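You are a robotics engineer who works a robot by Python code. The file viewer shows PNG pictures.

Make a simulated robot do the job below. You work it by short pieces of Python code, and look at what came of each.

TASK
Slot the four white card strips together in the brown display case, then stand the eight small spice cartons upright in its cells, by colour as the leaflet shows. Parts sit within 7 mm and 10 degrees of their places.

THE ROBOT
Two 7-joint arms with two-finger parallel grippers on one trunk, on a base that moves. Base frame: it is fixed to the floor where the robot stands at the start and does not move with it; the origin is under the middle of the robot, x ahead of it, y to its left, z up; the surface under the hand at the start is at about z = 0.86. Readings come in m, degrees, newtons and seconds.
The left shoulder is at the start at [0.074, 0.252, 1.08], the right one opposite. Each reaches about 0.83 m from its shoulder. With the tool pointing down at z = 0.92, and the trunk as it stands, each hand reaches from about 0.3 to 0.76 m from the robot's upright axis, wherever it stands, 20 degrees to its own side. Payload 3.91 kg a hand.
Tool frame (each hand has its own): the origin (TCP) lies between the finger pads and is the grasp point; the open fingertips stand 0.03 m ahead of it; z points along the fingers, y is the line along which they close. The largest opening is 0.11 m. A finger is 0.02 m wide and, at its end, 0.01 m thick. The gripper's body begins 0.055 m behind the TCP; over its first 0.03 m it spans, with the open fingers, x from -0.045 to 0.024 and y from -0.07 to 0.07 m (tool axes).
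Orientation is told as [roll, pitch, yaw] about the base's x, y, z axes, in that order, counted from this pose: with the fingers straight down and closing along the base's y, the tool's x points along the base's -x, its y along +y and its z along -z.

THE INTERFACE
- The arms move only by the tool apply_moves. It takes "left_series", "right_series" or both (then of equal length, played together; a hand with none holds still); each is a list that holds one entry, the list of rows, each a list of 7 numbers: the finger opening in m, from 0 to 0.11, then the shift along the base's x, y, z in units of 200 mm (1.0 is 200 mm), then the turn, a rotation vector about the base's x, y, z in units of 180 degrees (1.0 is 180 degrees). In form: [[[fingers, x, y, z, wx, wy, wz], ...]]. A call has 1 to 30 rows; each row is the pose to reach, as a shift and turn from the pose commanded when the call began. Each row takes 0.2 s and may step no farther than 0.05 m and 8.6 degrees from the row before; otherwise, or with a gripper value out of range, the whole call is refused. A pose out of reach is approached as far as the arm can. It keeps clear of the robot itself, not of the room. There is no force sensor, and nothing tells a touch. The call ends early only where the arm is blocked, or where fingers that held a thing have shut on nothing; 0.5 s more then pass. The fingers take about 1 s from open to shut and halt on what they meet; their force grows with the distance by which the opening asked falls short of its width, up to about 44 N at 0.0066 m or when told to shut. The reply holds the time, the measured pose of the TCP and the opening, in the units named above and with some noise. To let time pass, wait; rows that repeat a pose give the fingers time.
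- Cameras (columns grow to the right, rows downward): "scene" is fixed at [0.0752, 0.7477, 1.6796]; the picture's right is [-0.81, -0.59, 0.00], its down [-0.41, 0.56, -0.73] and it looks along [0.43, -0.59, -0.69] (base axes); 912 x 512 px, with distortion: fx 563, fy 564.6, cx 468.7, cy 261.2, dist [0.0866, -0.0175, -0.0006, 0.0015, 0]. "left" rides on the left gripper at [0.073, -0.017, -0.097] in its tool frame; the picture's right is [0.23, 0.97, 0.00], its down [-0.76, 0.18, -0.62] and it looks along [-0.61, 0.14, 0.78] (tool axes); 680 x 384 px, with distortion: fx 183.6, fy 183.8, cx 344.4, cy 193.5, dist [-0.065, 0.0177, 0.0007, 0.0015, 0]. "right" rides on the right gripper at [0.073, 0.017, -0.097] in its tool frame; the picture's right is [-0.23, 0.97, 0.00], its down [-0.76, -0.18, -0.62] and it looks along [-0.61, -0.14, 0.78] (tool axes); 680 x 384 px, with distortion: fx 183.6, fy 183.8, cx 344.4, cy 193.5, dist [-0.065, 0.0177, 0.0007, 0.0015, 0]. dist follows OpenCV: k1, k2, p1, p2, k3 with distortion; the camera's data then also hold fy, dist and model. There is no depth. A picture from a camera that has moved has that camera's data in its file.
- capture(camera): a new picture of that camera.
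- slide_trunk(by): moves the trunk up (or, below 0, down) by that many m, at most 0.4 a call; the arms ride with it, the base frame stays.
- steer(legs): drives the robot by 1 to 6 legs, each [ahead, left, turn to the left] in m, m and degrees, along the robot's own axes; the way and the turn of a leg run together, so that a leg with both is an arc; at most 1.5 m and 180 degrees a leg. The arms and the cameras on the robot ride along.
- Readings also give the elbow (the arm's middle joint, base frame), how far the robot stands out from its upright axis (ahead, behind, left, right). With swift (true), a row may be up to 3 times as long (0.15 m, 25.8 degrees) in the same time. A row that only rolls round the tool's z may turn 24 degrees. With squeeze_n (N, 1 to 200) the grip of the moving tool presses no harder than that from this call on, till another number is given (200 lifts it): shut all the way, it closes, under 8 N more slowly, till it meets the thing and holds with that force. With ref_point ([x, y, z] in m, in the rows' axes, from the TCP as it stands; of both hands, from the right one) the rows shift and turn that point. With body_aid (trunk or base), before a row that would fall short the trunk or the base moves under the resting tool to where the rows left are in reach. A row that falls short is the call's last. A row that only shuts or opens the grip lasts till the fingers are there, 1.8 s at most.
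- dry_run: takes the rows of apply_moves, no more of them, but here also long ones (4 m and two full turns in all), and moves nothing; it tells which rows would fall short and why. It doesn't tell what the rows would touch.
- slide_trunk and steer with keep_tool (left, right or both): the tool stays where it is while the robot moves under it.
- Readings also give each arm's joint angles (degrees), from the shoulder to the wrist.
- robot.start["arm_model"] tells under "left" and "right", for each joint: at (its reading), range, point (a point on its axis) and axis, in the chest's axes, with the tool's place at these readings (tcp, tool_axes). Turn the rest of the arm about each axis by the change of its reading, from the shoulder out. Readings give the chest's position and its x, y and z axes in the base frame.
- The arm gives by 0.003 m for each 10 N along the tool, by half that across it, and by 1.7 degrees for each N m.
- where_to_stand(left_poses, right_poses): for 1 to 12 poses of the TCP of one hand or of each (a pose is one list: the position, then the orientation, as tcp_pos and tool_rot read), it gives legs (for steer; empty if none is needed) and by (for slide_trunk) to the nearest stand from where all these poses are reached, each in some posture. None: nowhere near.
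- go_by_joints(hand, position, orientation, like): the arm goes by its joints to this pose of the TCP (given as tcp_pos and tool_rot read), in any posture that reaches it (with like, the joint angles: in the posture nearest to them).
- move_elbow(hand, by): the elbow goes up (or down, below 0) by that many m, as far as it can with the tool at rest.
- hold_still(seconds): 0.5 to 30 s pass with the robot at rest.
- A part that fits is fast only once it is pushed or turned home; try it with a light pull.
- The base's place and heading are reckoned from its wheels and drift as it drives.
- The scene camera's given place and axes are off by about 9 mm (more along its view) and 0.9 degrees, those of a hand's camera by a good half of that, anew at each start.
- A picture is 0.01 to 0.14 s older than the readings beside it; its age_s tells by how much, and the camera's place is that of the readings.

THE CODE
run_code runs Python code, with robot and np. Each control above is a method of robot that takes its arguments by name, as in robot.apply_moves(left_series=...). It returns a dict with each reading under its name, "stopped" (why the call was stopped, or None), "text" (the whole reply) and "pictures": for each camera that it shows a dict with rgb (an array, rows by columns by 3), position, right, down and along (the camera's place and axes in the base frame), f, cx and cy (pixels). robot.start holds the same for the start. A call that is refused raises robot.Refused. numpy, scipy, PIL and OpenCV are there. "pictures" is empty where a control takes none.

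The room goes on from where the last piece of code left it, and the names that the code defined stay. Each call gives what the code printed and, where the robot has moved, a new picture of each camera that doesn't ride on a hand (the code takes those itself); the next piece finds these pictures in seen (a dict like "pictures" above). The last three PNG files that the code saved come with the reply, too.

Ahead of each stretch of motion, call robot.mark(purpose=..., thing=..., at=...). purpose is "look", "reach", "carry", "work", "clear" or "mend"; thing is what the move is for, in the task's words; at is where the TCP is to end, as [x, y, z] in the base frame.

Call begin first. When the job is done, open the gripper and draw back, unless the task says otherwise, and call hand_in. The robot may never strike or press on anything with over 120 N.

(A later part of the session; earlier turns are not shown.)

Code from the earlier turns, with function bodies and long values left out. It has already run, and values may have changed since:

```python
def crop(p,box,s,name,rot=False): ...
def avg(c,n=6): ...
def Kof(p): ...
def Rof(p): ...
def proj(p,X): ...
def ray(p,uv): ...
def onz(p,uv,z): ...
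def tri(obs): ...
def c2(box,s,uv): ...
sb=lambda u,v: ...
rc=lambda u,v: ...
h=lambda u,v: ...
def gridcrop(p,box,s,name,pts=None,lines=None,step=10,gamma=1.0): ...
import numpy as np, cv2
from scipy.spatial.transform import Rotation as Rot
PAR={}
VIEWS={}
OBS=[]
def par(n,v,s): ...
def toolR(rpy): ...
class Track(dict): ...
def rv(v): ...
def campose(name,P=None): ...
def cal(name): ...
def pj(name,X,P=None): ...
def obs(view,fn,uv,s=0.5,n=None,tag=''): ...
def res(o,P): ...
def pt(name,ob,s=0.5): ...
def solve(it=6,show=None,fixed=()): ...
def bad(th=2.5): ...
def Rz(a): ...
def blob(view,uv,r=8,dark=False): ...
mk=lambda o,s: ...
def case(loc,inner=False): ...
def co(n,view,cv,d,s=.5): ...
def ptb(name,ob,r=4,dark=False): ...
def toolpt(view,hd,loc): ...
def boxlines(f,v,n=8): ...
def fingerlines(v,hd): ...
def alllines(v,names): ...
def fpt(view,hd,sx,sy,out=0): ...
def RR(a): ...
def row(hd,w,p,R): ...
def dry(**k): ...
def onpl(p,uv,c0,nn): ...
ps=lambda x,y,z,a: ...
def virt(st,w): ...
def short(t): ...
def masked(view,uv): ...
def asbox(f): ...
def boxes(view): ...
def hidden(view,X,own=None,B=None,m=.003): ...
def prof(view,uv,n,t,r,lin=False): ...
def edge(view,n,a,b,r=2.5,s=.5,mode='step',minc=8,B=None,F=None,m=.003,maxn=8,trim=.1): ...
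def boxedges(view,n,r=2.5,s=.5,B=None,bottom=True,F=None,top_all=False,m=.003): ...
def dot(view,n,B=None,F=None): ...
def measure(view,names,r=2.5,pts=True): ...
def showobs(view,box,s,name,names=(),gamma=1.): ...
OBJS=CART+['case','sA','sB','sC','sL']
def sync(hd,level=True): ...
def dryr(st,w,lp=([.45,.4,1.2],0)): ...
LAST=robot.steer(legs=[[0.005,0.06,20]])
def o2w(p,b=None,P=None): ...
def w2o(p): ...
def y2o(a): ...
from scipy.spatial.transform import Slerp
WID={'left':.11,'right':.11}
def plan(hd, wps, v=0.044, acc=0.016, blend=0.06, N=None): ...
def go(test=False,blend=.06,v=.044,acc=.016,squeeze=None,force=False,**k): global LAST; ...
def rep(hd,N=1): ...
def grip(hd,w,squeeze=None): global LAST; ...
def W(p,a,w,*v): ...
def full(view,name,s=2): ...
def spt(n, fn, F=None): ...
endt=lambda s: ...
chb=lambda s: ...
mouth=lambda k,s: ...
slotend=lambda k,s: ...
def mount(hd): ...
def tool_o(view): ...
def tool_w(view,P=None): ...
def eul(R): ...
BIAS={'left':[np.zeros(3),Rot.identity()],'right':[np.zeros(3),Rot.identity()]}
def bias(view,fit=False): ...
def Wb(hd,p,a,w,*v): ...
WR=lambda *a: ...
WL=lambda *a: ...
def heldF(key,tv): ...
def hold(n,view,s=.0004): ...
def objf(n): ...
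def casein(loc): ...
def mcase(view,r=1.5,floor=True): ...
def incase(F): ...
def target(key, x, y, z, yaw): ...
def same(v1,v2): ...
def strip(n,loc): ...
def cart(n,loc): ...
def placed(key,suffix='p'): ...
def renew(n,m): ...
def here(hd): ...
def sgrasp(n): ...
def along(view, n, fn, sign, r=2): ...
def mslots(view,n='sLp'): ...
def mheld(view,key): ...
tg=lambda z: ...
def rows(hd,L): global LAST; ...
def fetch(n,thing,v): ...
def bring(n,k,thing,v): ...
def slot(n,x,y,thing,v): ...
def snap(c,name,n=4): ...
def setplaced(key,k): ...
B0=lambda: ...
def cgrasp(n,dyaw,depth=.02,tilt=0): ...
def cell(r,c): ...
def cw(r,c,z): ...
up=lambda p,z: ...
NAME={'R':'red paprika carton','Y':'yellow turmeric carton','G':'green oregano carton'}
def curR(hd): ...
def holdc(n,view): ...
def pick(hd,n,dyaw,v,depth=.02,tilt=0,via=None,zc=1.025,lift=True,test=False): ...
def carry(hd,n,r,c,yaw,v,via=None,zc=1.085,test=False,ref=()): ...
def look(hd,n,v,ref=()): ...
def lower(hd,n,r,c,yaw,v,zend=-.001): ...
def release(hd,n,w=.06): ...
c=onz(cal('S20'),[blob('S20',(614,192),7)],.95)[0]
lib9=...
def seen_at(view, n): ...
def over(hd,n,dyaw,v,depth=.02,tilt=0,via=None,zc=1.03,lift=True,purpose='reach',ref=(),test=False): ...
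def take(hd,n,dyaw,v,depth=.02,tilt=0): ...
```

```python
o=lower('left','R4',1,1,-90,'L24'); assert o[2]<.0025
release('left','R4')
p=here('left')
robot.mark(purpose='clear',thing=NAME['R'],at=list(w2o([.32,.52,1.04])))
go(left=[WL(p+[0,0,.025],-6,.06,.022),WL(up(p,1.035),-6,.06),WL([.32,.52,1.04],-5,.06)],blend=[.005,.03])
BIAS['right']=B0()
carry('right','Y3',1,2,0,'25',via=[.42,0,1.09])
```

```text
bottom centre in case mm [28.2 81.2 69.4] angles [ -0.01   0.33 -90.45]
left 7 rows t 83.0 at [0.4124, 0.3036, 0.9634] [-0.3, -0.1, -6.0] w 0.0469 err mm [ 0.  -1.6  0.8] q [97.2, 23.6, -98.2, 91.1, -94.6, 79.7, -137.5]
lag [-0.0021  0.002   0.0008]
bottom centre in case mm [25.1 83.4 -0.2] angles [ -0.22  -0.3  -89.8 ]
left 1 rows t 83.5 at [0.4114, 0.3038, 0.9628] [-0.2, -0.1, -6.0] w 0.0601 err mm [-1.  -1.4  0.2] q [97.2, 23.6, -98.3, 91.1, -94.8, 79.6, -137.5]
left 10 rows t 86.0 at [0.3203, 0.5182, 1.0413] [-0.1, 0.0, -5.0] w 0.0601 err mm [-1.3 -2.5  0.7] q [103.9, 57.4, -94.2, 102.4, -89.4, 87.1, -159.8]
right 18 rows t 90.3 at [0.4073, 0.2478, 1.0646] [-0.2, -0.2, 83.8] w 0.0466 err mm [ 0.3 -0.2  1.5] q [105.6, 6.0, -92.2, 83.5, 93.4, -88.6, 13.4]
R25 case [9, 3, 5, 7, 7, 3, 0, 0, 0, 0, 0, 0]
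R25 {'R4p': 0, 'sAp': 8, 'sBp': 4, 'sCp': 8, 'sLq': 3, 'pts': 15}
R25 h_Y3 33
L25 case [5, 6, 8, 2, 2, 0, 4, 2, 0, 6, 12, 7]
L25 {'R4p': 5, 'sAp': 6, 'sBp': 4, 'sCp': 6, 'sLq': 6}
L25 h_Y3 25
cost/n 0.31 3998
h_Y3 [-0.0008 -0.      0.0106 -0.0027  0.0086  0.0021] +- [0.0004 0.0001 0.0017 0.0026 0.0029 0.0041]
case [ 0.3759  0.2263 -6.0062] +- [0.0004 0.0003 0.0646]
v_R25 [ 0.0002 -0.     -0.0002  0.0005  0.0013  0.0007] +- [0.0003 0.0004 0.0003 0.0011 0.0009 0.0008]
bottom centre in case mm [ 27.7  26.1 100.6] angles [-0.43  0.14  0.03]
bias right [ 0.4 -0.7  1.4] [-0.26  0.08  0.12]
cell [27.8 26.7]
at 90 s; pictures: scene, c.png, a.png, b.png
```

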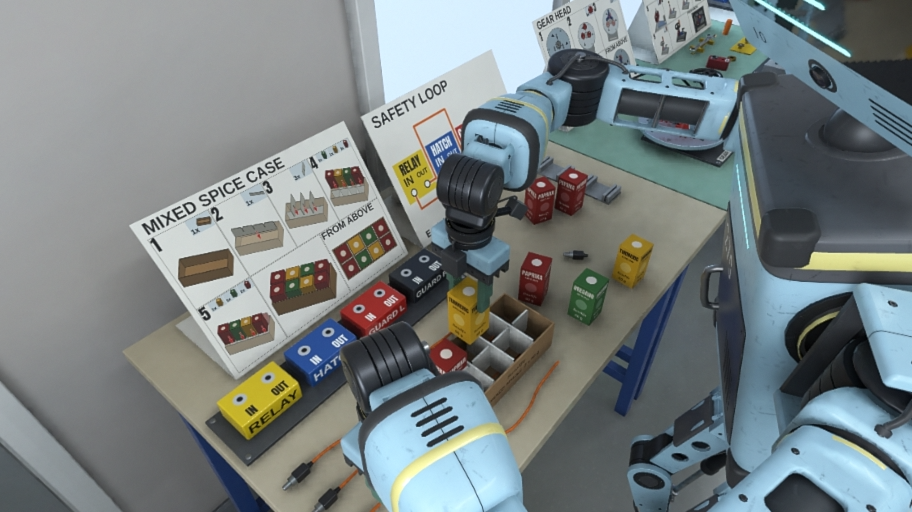

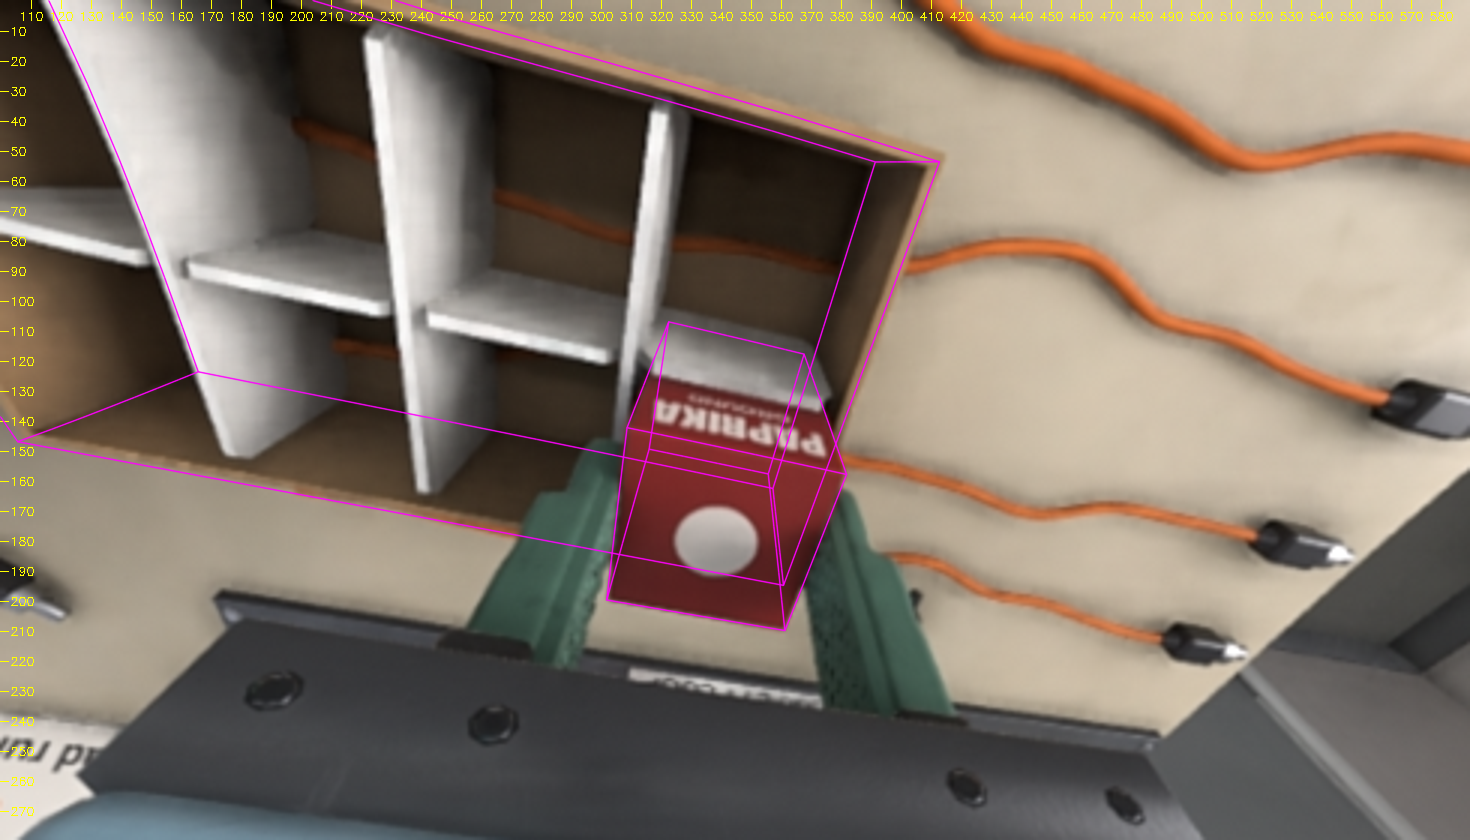

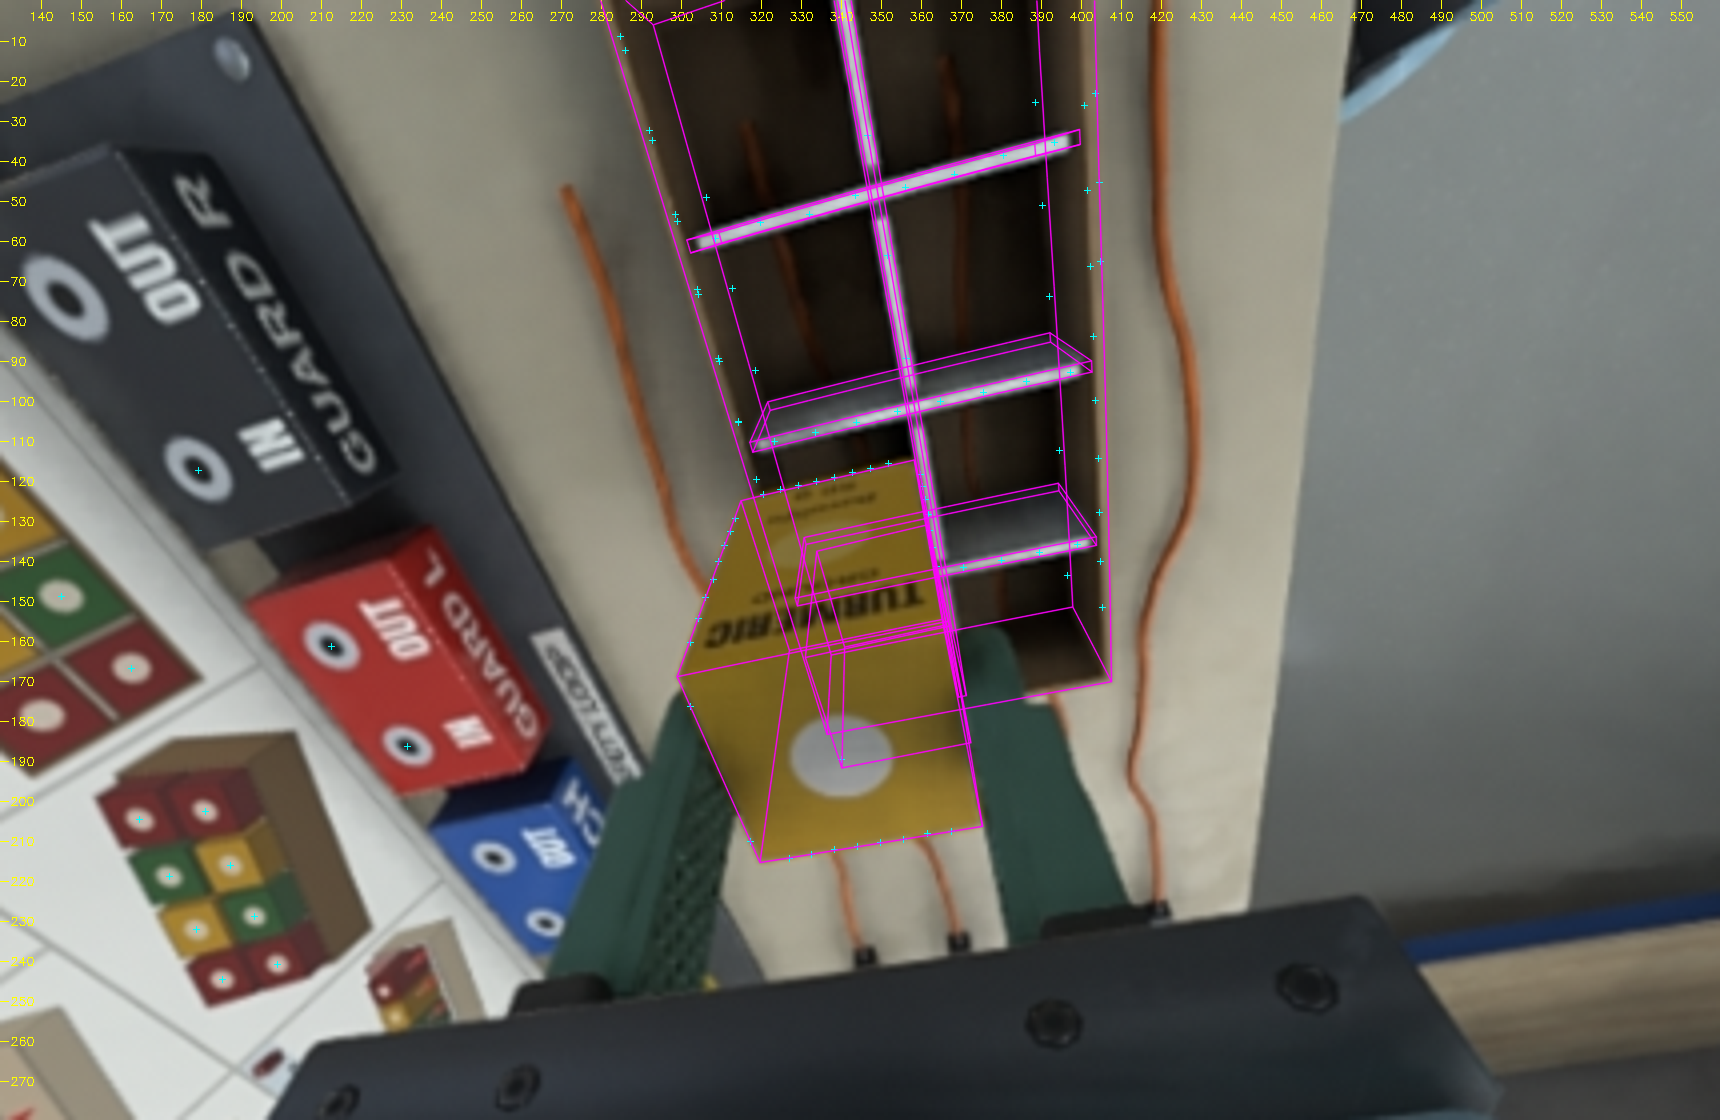

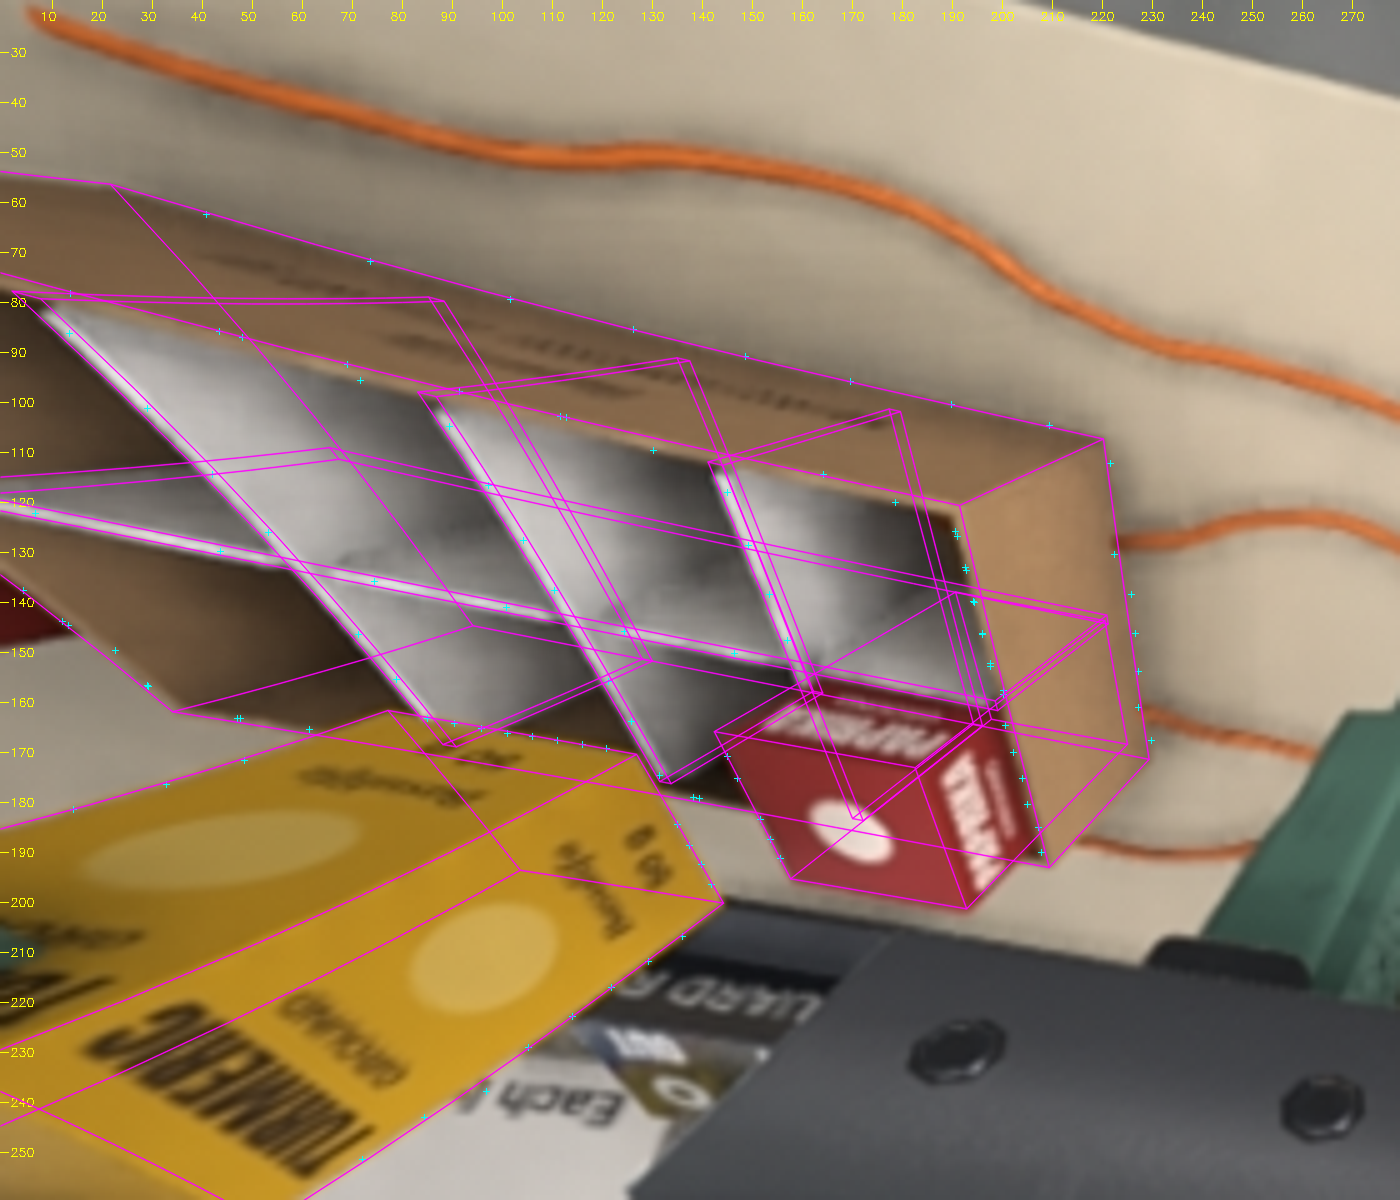

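```python
o=lower('right','Y3',1,2,0,'R26'); assert o[2]<.0025
release('right','Y3'); BIAS['right']=B0()
over('right','G1',90,'R27',ref=['R3'])
take('right','G1',90,'R28'); BIAS['right']=B0()
carry('right','G1',1,3,0,'29',ref=['R3'])
```

```text
bottom centre in case mm [ 27.7  26.1 100.6] angles [-0.43  0.14  0.03]
right 9 rows t 92.4 at [0.4062, 0.2472, 0.9644] [-0.1, -0.6, 83.8] w 0.0466 err mm [-0.6 -0.7  2.9] q [96.7, 5.4, -98.1, 81.5, 85.6, -80.1, 13.0]
lag [ 0.0007  0.0007 -0.0002]
bottom centre in case mm [28.5 27.8 -1.2] angles [ 0.17 -0.   -0.01]
right 1 rows t 93.1 at [0.4072, 0.247, 0.961] [-0.1, -0.6, 83.8] w 0.0604 err mm [ 0.4 -0.9 -0.5] q [96.6, 5.4, -98.2, 81.5, 85.4, -80.0, 13.0]
right 11 rows t 95.8 at [0.2953, 0.0125, 0.995] [-0.1, 0.0, 85.3] w 0.0696 err mm [ 0.9 -0.5  0.8] q [100.2, 41.9, -101.0, 140.7, 79.4, -83.5, 34.2]
dot contrast 102.95166
R27 {'G1': 141, 'R3': 22, 'pts': 3}
cost/n 0.31 4069
G1 [ 0.2948  0.0135 -4.0168] +- [0.0004 0.0003 0.3302]
bias right [ 0.5 -0.7 -0.1] [-0.   -0.02 -0.22]
right 4 rows t 96.8 at [0.2948, 0.0109, 0.9592] [0.1, 0.2, 85.6] w 0.0614 err mm [ 0.7 -2.1  0.1] q [95.9, 41.5, -104.3, 139.0, 72.8, -81.8, 33.6]
dot contrast 89.1875
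right 1 rows t 98.0 at [0.2948, 0.011, 0.9593] [0.1, 0.2, 85.6] w 0.047 err mm [ 0.7 -2.   0.2] q [95.9, 41.5, -104.3, 139.0, 72.8, -81.8, 33.6]
h_G1 [-0.0025 -0.0007  0.0108] [ 0.1738 -0.1656  0.0003]
R28 h_G1 33
right 11 rows t 100.7 at [0.401, 0.1922, 1.0644] [0.0, 0.1, 83.8] w 0.0466 err mm [0.3 0.5 1. ] q [106.4, 15.6, -93.1, 96.7, 94.0, -87.7, 16.8]
R29 case [8, 2, 4, 3, 3, 2, 11, 11, 0, 0, 0]
R29 {'Y3p': 0, 'R4p': 4, 'sAp': 8, 'sBp': 0, 'sCp': 4, 'sLq': 2, 'R3': 6, 'pts': 10}
R29 h_G1 32
L29 case [4, 6, 8, 0, 0, 0, 2, 0, 0, 5, 12, 8]
L29 {'Y3p': 115, 'R4p': 6, 'sAp': 7, 'sBp': 4, 'sCp': 4, 'sLq': 6, 'R3': 0}
L29 h_G1 23
cost/n 0.32 4340
h_G1 [-0.0016  0.      0.0112  0.0026 -0.0011 -0.0006] +- [0.0004 0.0001 0.0016 0.0026 0.003  0.0042]
case [ 0.3759  0.2263 -6.0002] +- [0.0004 0.0003 0.0638]
v_R29 [ 0.0006  0.0003 -0.001   0.      0.0018  0.0002] +- [0.0003 0.0004 0.0003 0.0011 0.0009 0.0008]
bottom centre in case mm [ 27.6 -29.9  99.8] angles [-0.14 -0.08  0.27]
bias right [ 0.  -1.1  0.9] [-0.03  0.07  0.23]
cell [ 27.8 -28.3]
at 101 s; pictures: scene, c.png, a.png, b.png
```

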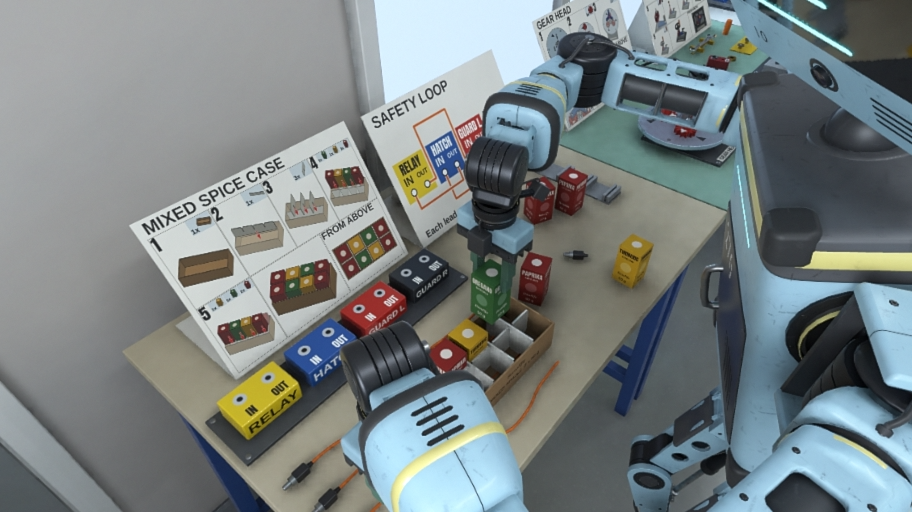

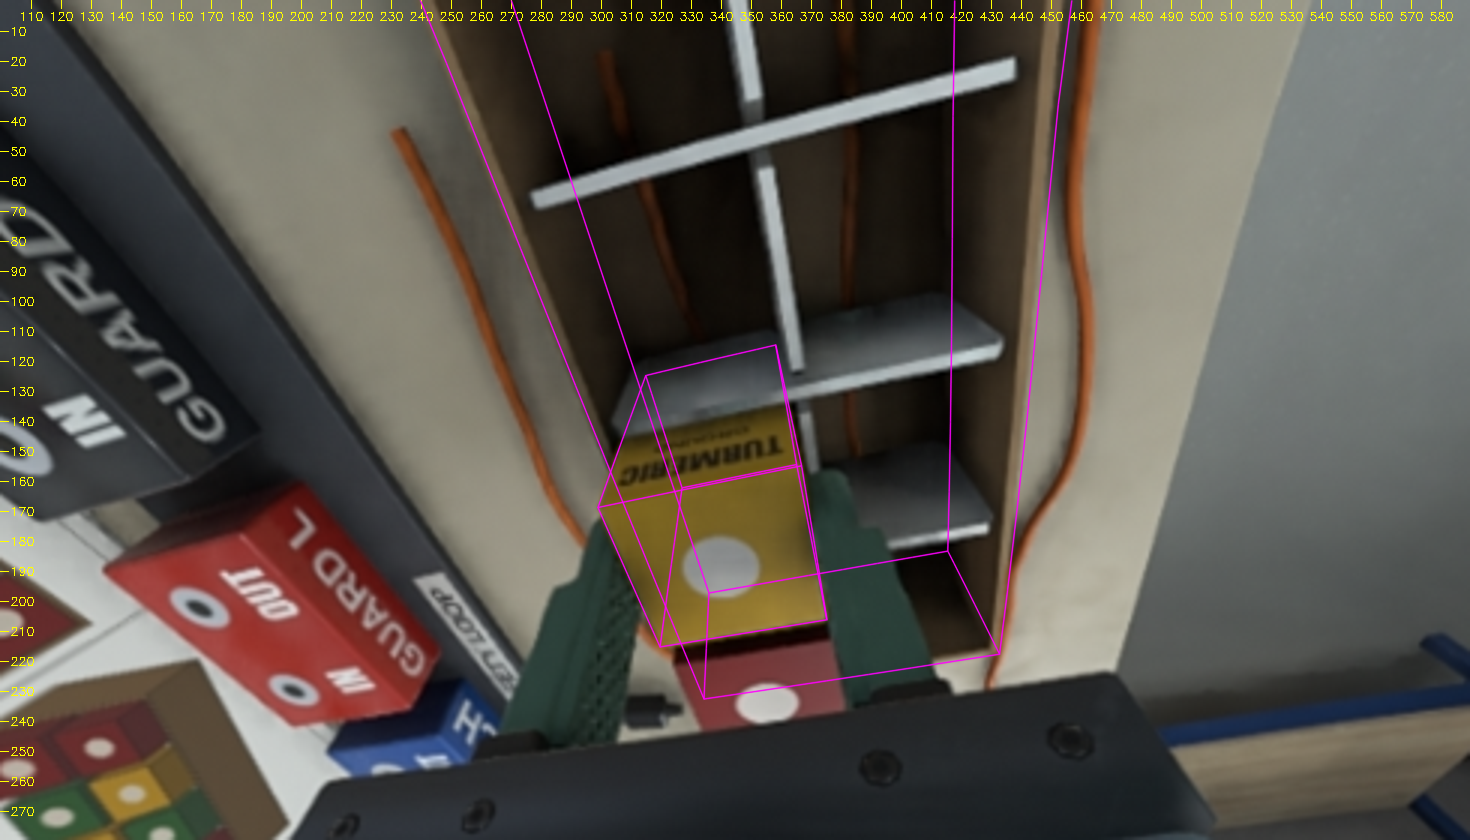

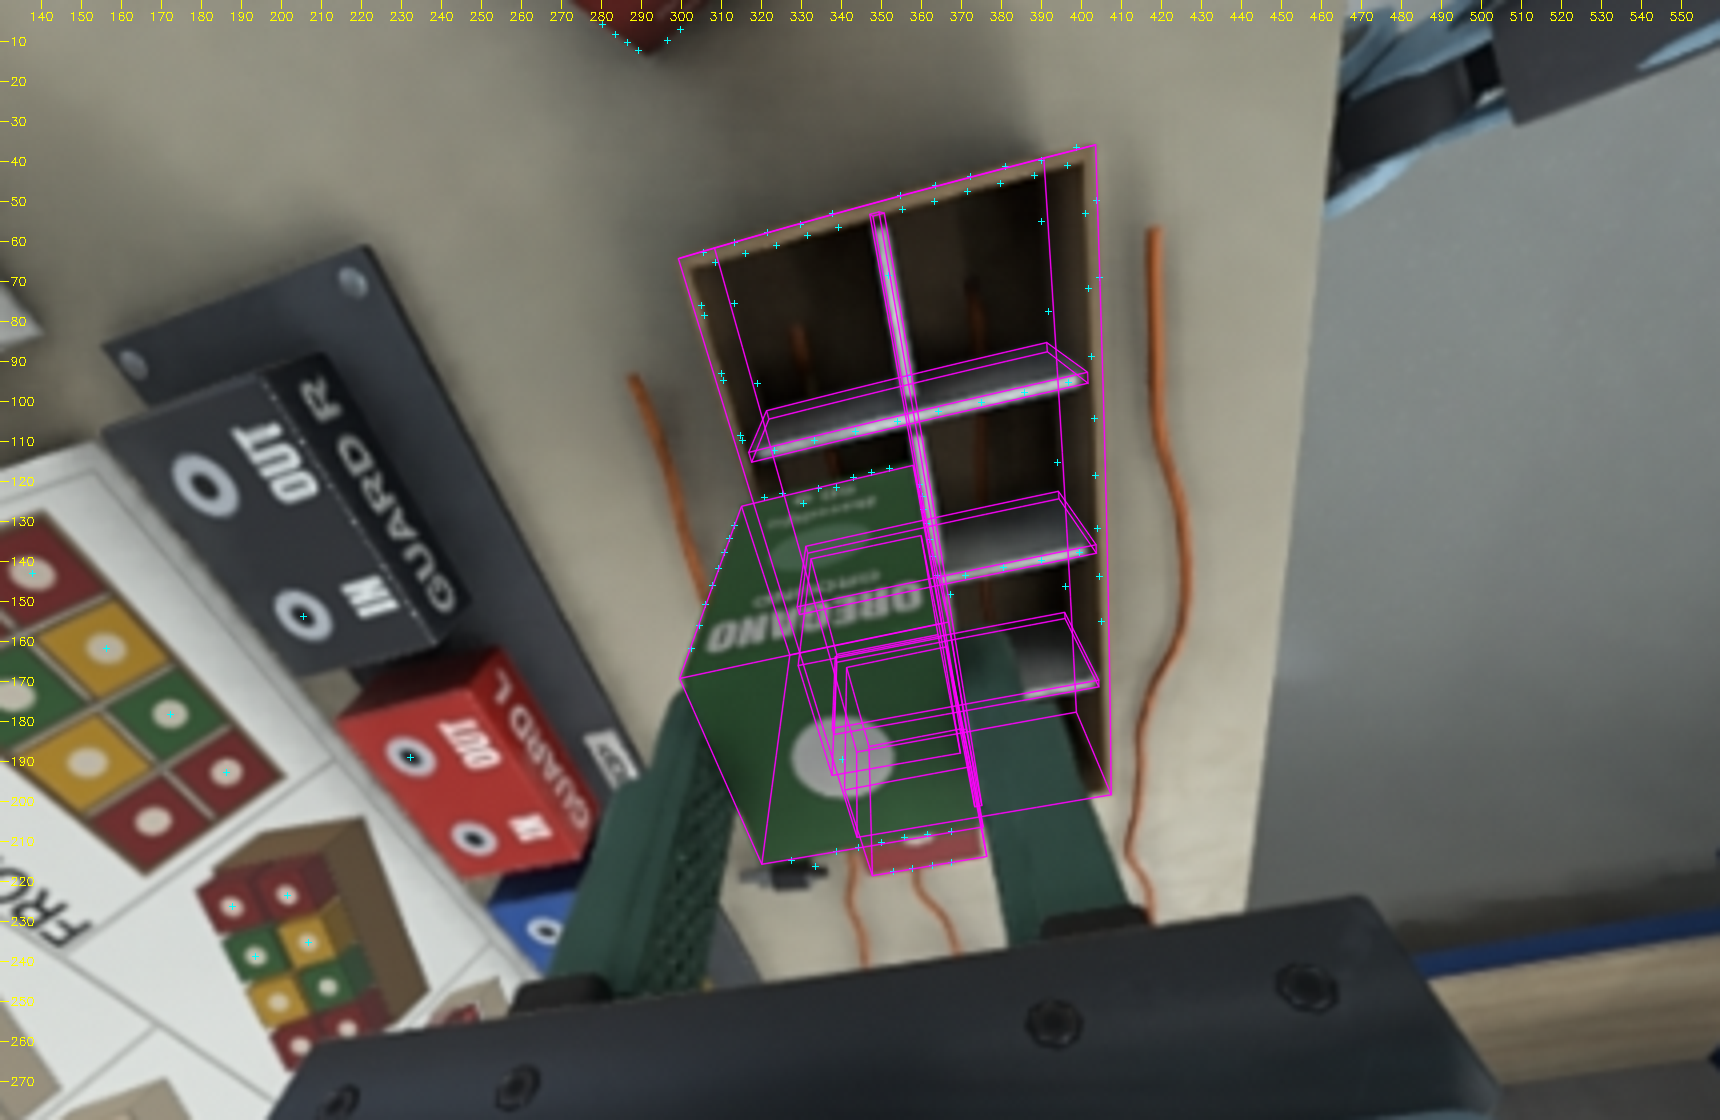

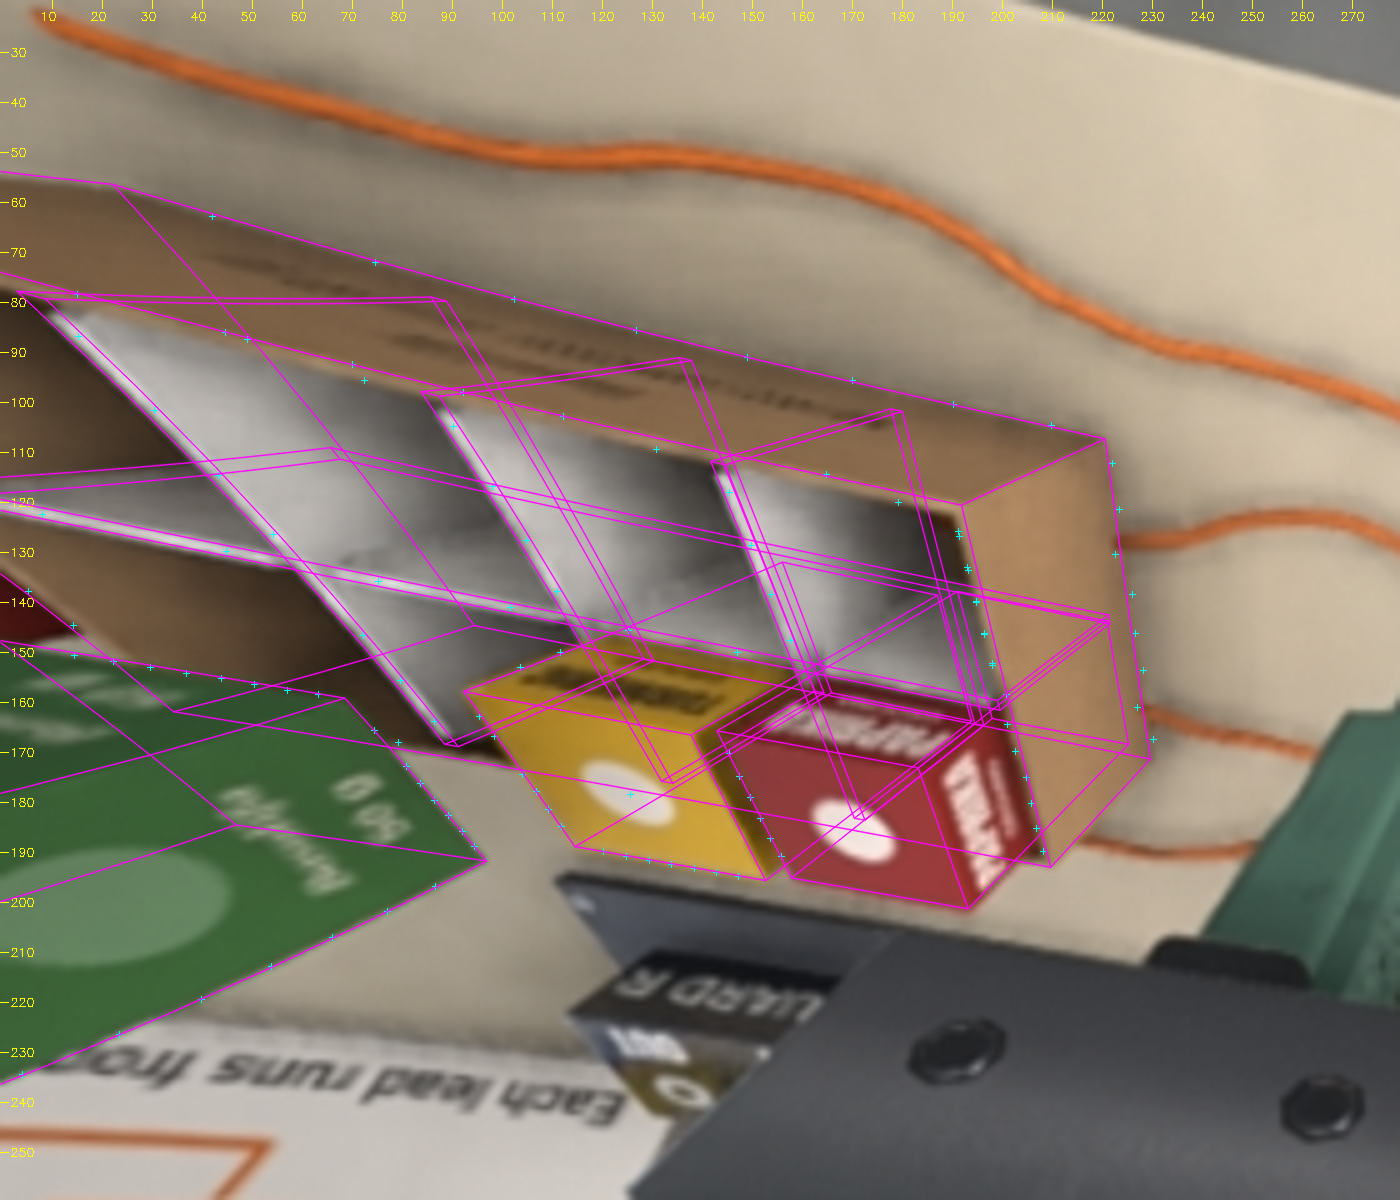

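```python
o=lower('right','G1',1,3,0,'R30'); assert o[2]<.0025
release('right','G1'); BIAS['right']=B0()
over('right','R2',90,'R31',ref=['R3','R1'])
take('right','R2',90,'R32'); BIAS['right']=B0(); solve(1)
carry('right','R2',1,4,0,'33',ref=['R3'])
```

```text
bottom centre in case mm [ 27.6 -29.9  99.8] angles [-0.14 -0.08  0.27]
right 9 rows t 102.8 at [0.4017, 0.192, 0.9646] [0.0, 0.1, 83.3] w 0.0466 err mm [ 0.5 -1.   2. ] q [98.1, 14.4, -99.6, 94.3, 85.1, -79.9, 17.2]
lag [-0.0001  0.0015  0.0003]
bottom centre in case mm [ 27.9 -26.8  -0.7] angles [ 0.02 -0.2  -0.23]
right 1 rows t 103.4 at [0.4022, 0.1939, 0.9628] [0.0, 0.2, 83.3] w 0.0605 err mm [1.  0.9 0.2] q [98.0, 14.5, -99.6, 94.3, 85.0, -79.8, 17.2]
right 15 rows t 106.9 at [0.5176, -0.1987, 0.9953] [0.0, 0.2, 61.2] w 0.0686 err mm [-0.2 -0.6  1.1] q [103.4, 74.7, -101.2, 108.5, 87.0, -80.6, -7.3]
dot contrast 120.525635
R31 {'R2': 142, 'R3': 129, 'R1': 128, 'pts': 2}
cost/n 0.31 4449
R2 [  0.5195  -0.1965 -28.3322] +- [0.0004 0.0004 0.3009]
bias right [-0.4 -1.1  0.4] [-0.18 -0.01 -0.19]
right 4 rows t 107.9 at [0.5187, -0.1978, 0.9589] [0.0, 0.3, 61.2] w 0.0629 err mm [0.2 0.2 0.4] q [99.1, 73.2, -102.4, 106.7, 84.5, -75.9, -7.1]
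dot contrast 119.85156
right 1 rows t 109.6 at [0.5188, -0.1979, 0.9589] [0.3, 0.1, 61.3] w 0.047 err mm [0.3 0.1 0.4] q [99.1, 73.3, -102.3, 106.4, 85.1, -75.7, -7.6]
h_R2 [0.0013 0.0005 0.0095] [ 0.3477 -0.0789  0.0002]
R32 h_R2 33
cost/n 0.31 4486
right 14 rows t 112.9 at [0.3949, 0.1413, 1.0641] [-0.1, 0.2, 83.5] w 0.0469 err mm [-0.3  0.5  1.7] q [108.2, 24.0, -94.8, 107.1, 94.5, -86.4, 19.1]
R33 case [5, 0, 2, 0, 0, 0, 11, 10, 5, 0, 0, 0]
R33 {'Y3p': 4, 'R4p': 0, 'G1p': 0, 'sAp': 4, 'sBp': 0, 'sCp': 0, 'sLq': 0, 'R3': 108, 'pts': 7}
R33 h_R2 33
L33 case [5, 5, 8, 0, 0, 0, 0, 0, 0, 6, 12, 8]
L33 {'Y3p': 116, 'R4p': 6, 'G1p': 115, 'sAp': 4, 'sBp': 4, 'sCp': 4, 'sLq': 6, 'R3': 0}
L33 h_R2 9
cost/n 0.31 4698
h_R2 [ 0.0009  0.      0.0099  0.0018  0.0001 -0.0003] +- [0.0004 0.0001 0.0016 0.0026 0.0029 0.004 ]
case [ 0.3759  0.2263 -5.9961] +- [0.0004 0.0003 0.0623]
v_R33 [-0.0001 -0.0004 -0.0012  0.0007 -0.0004  0.0002] +- [0.0003 0.0004 0.0003 0.0012 0.0009 0.0009]
bottom centre in case mm [ 27.5 -83.2 100.3] angles [-0.27 -0.21 -0.09]
bias right [-0.3 -0.4  1.2] [-0.28 -0.15 -0.03]
cell [ 27.8 -82.9]
at 113 s; pictures: scene, c.png, a.png, b.png
```

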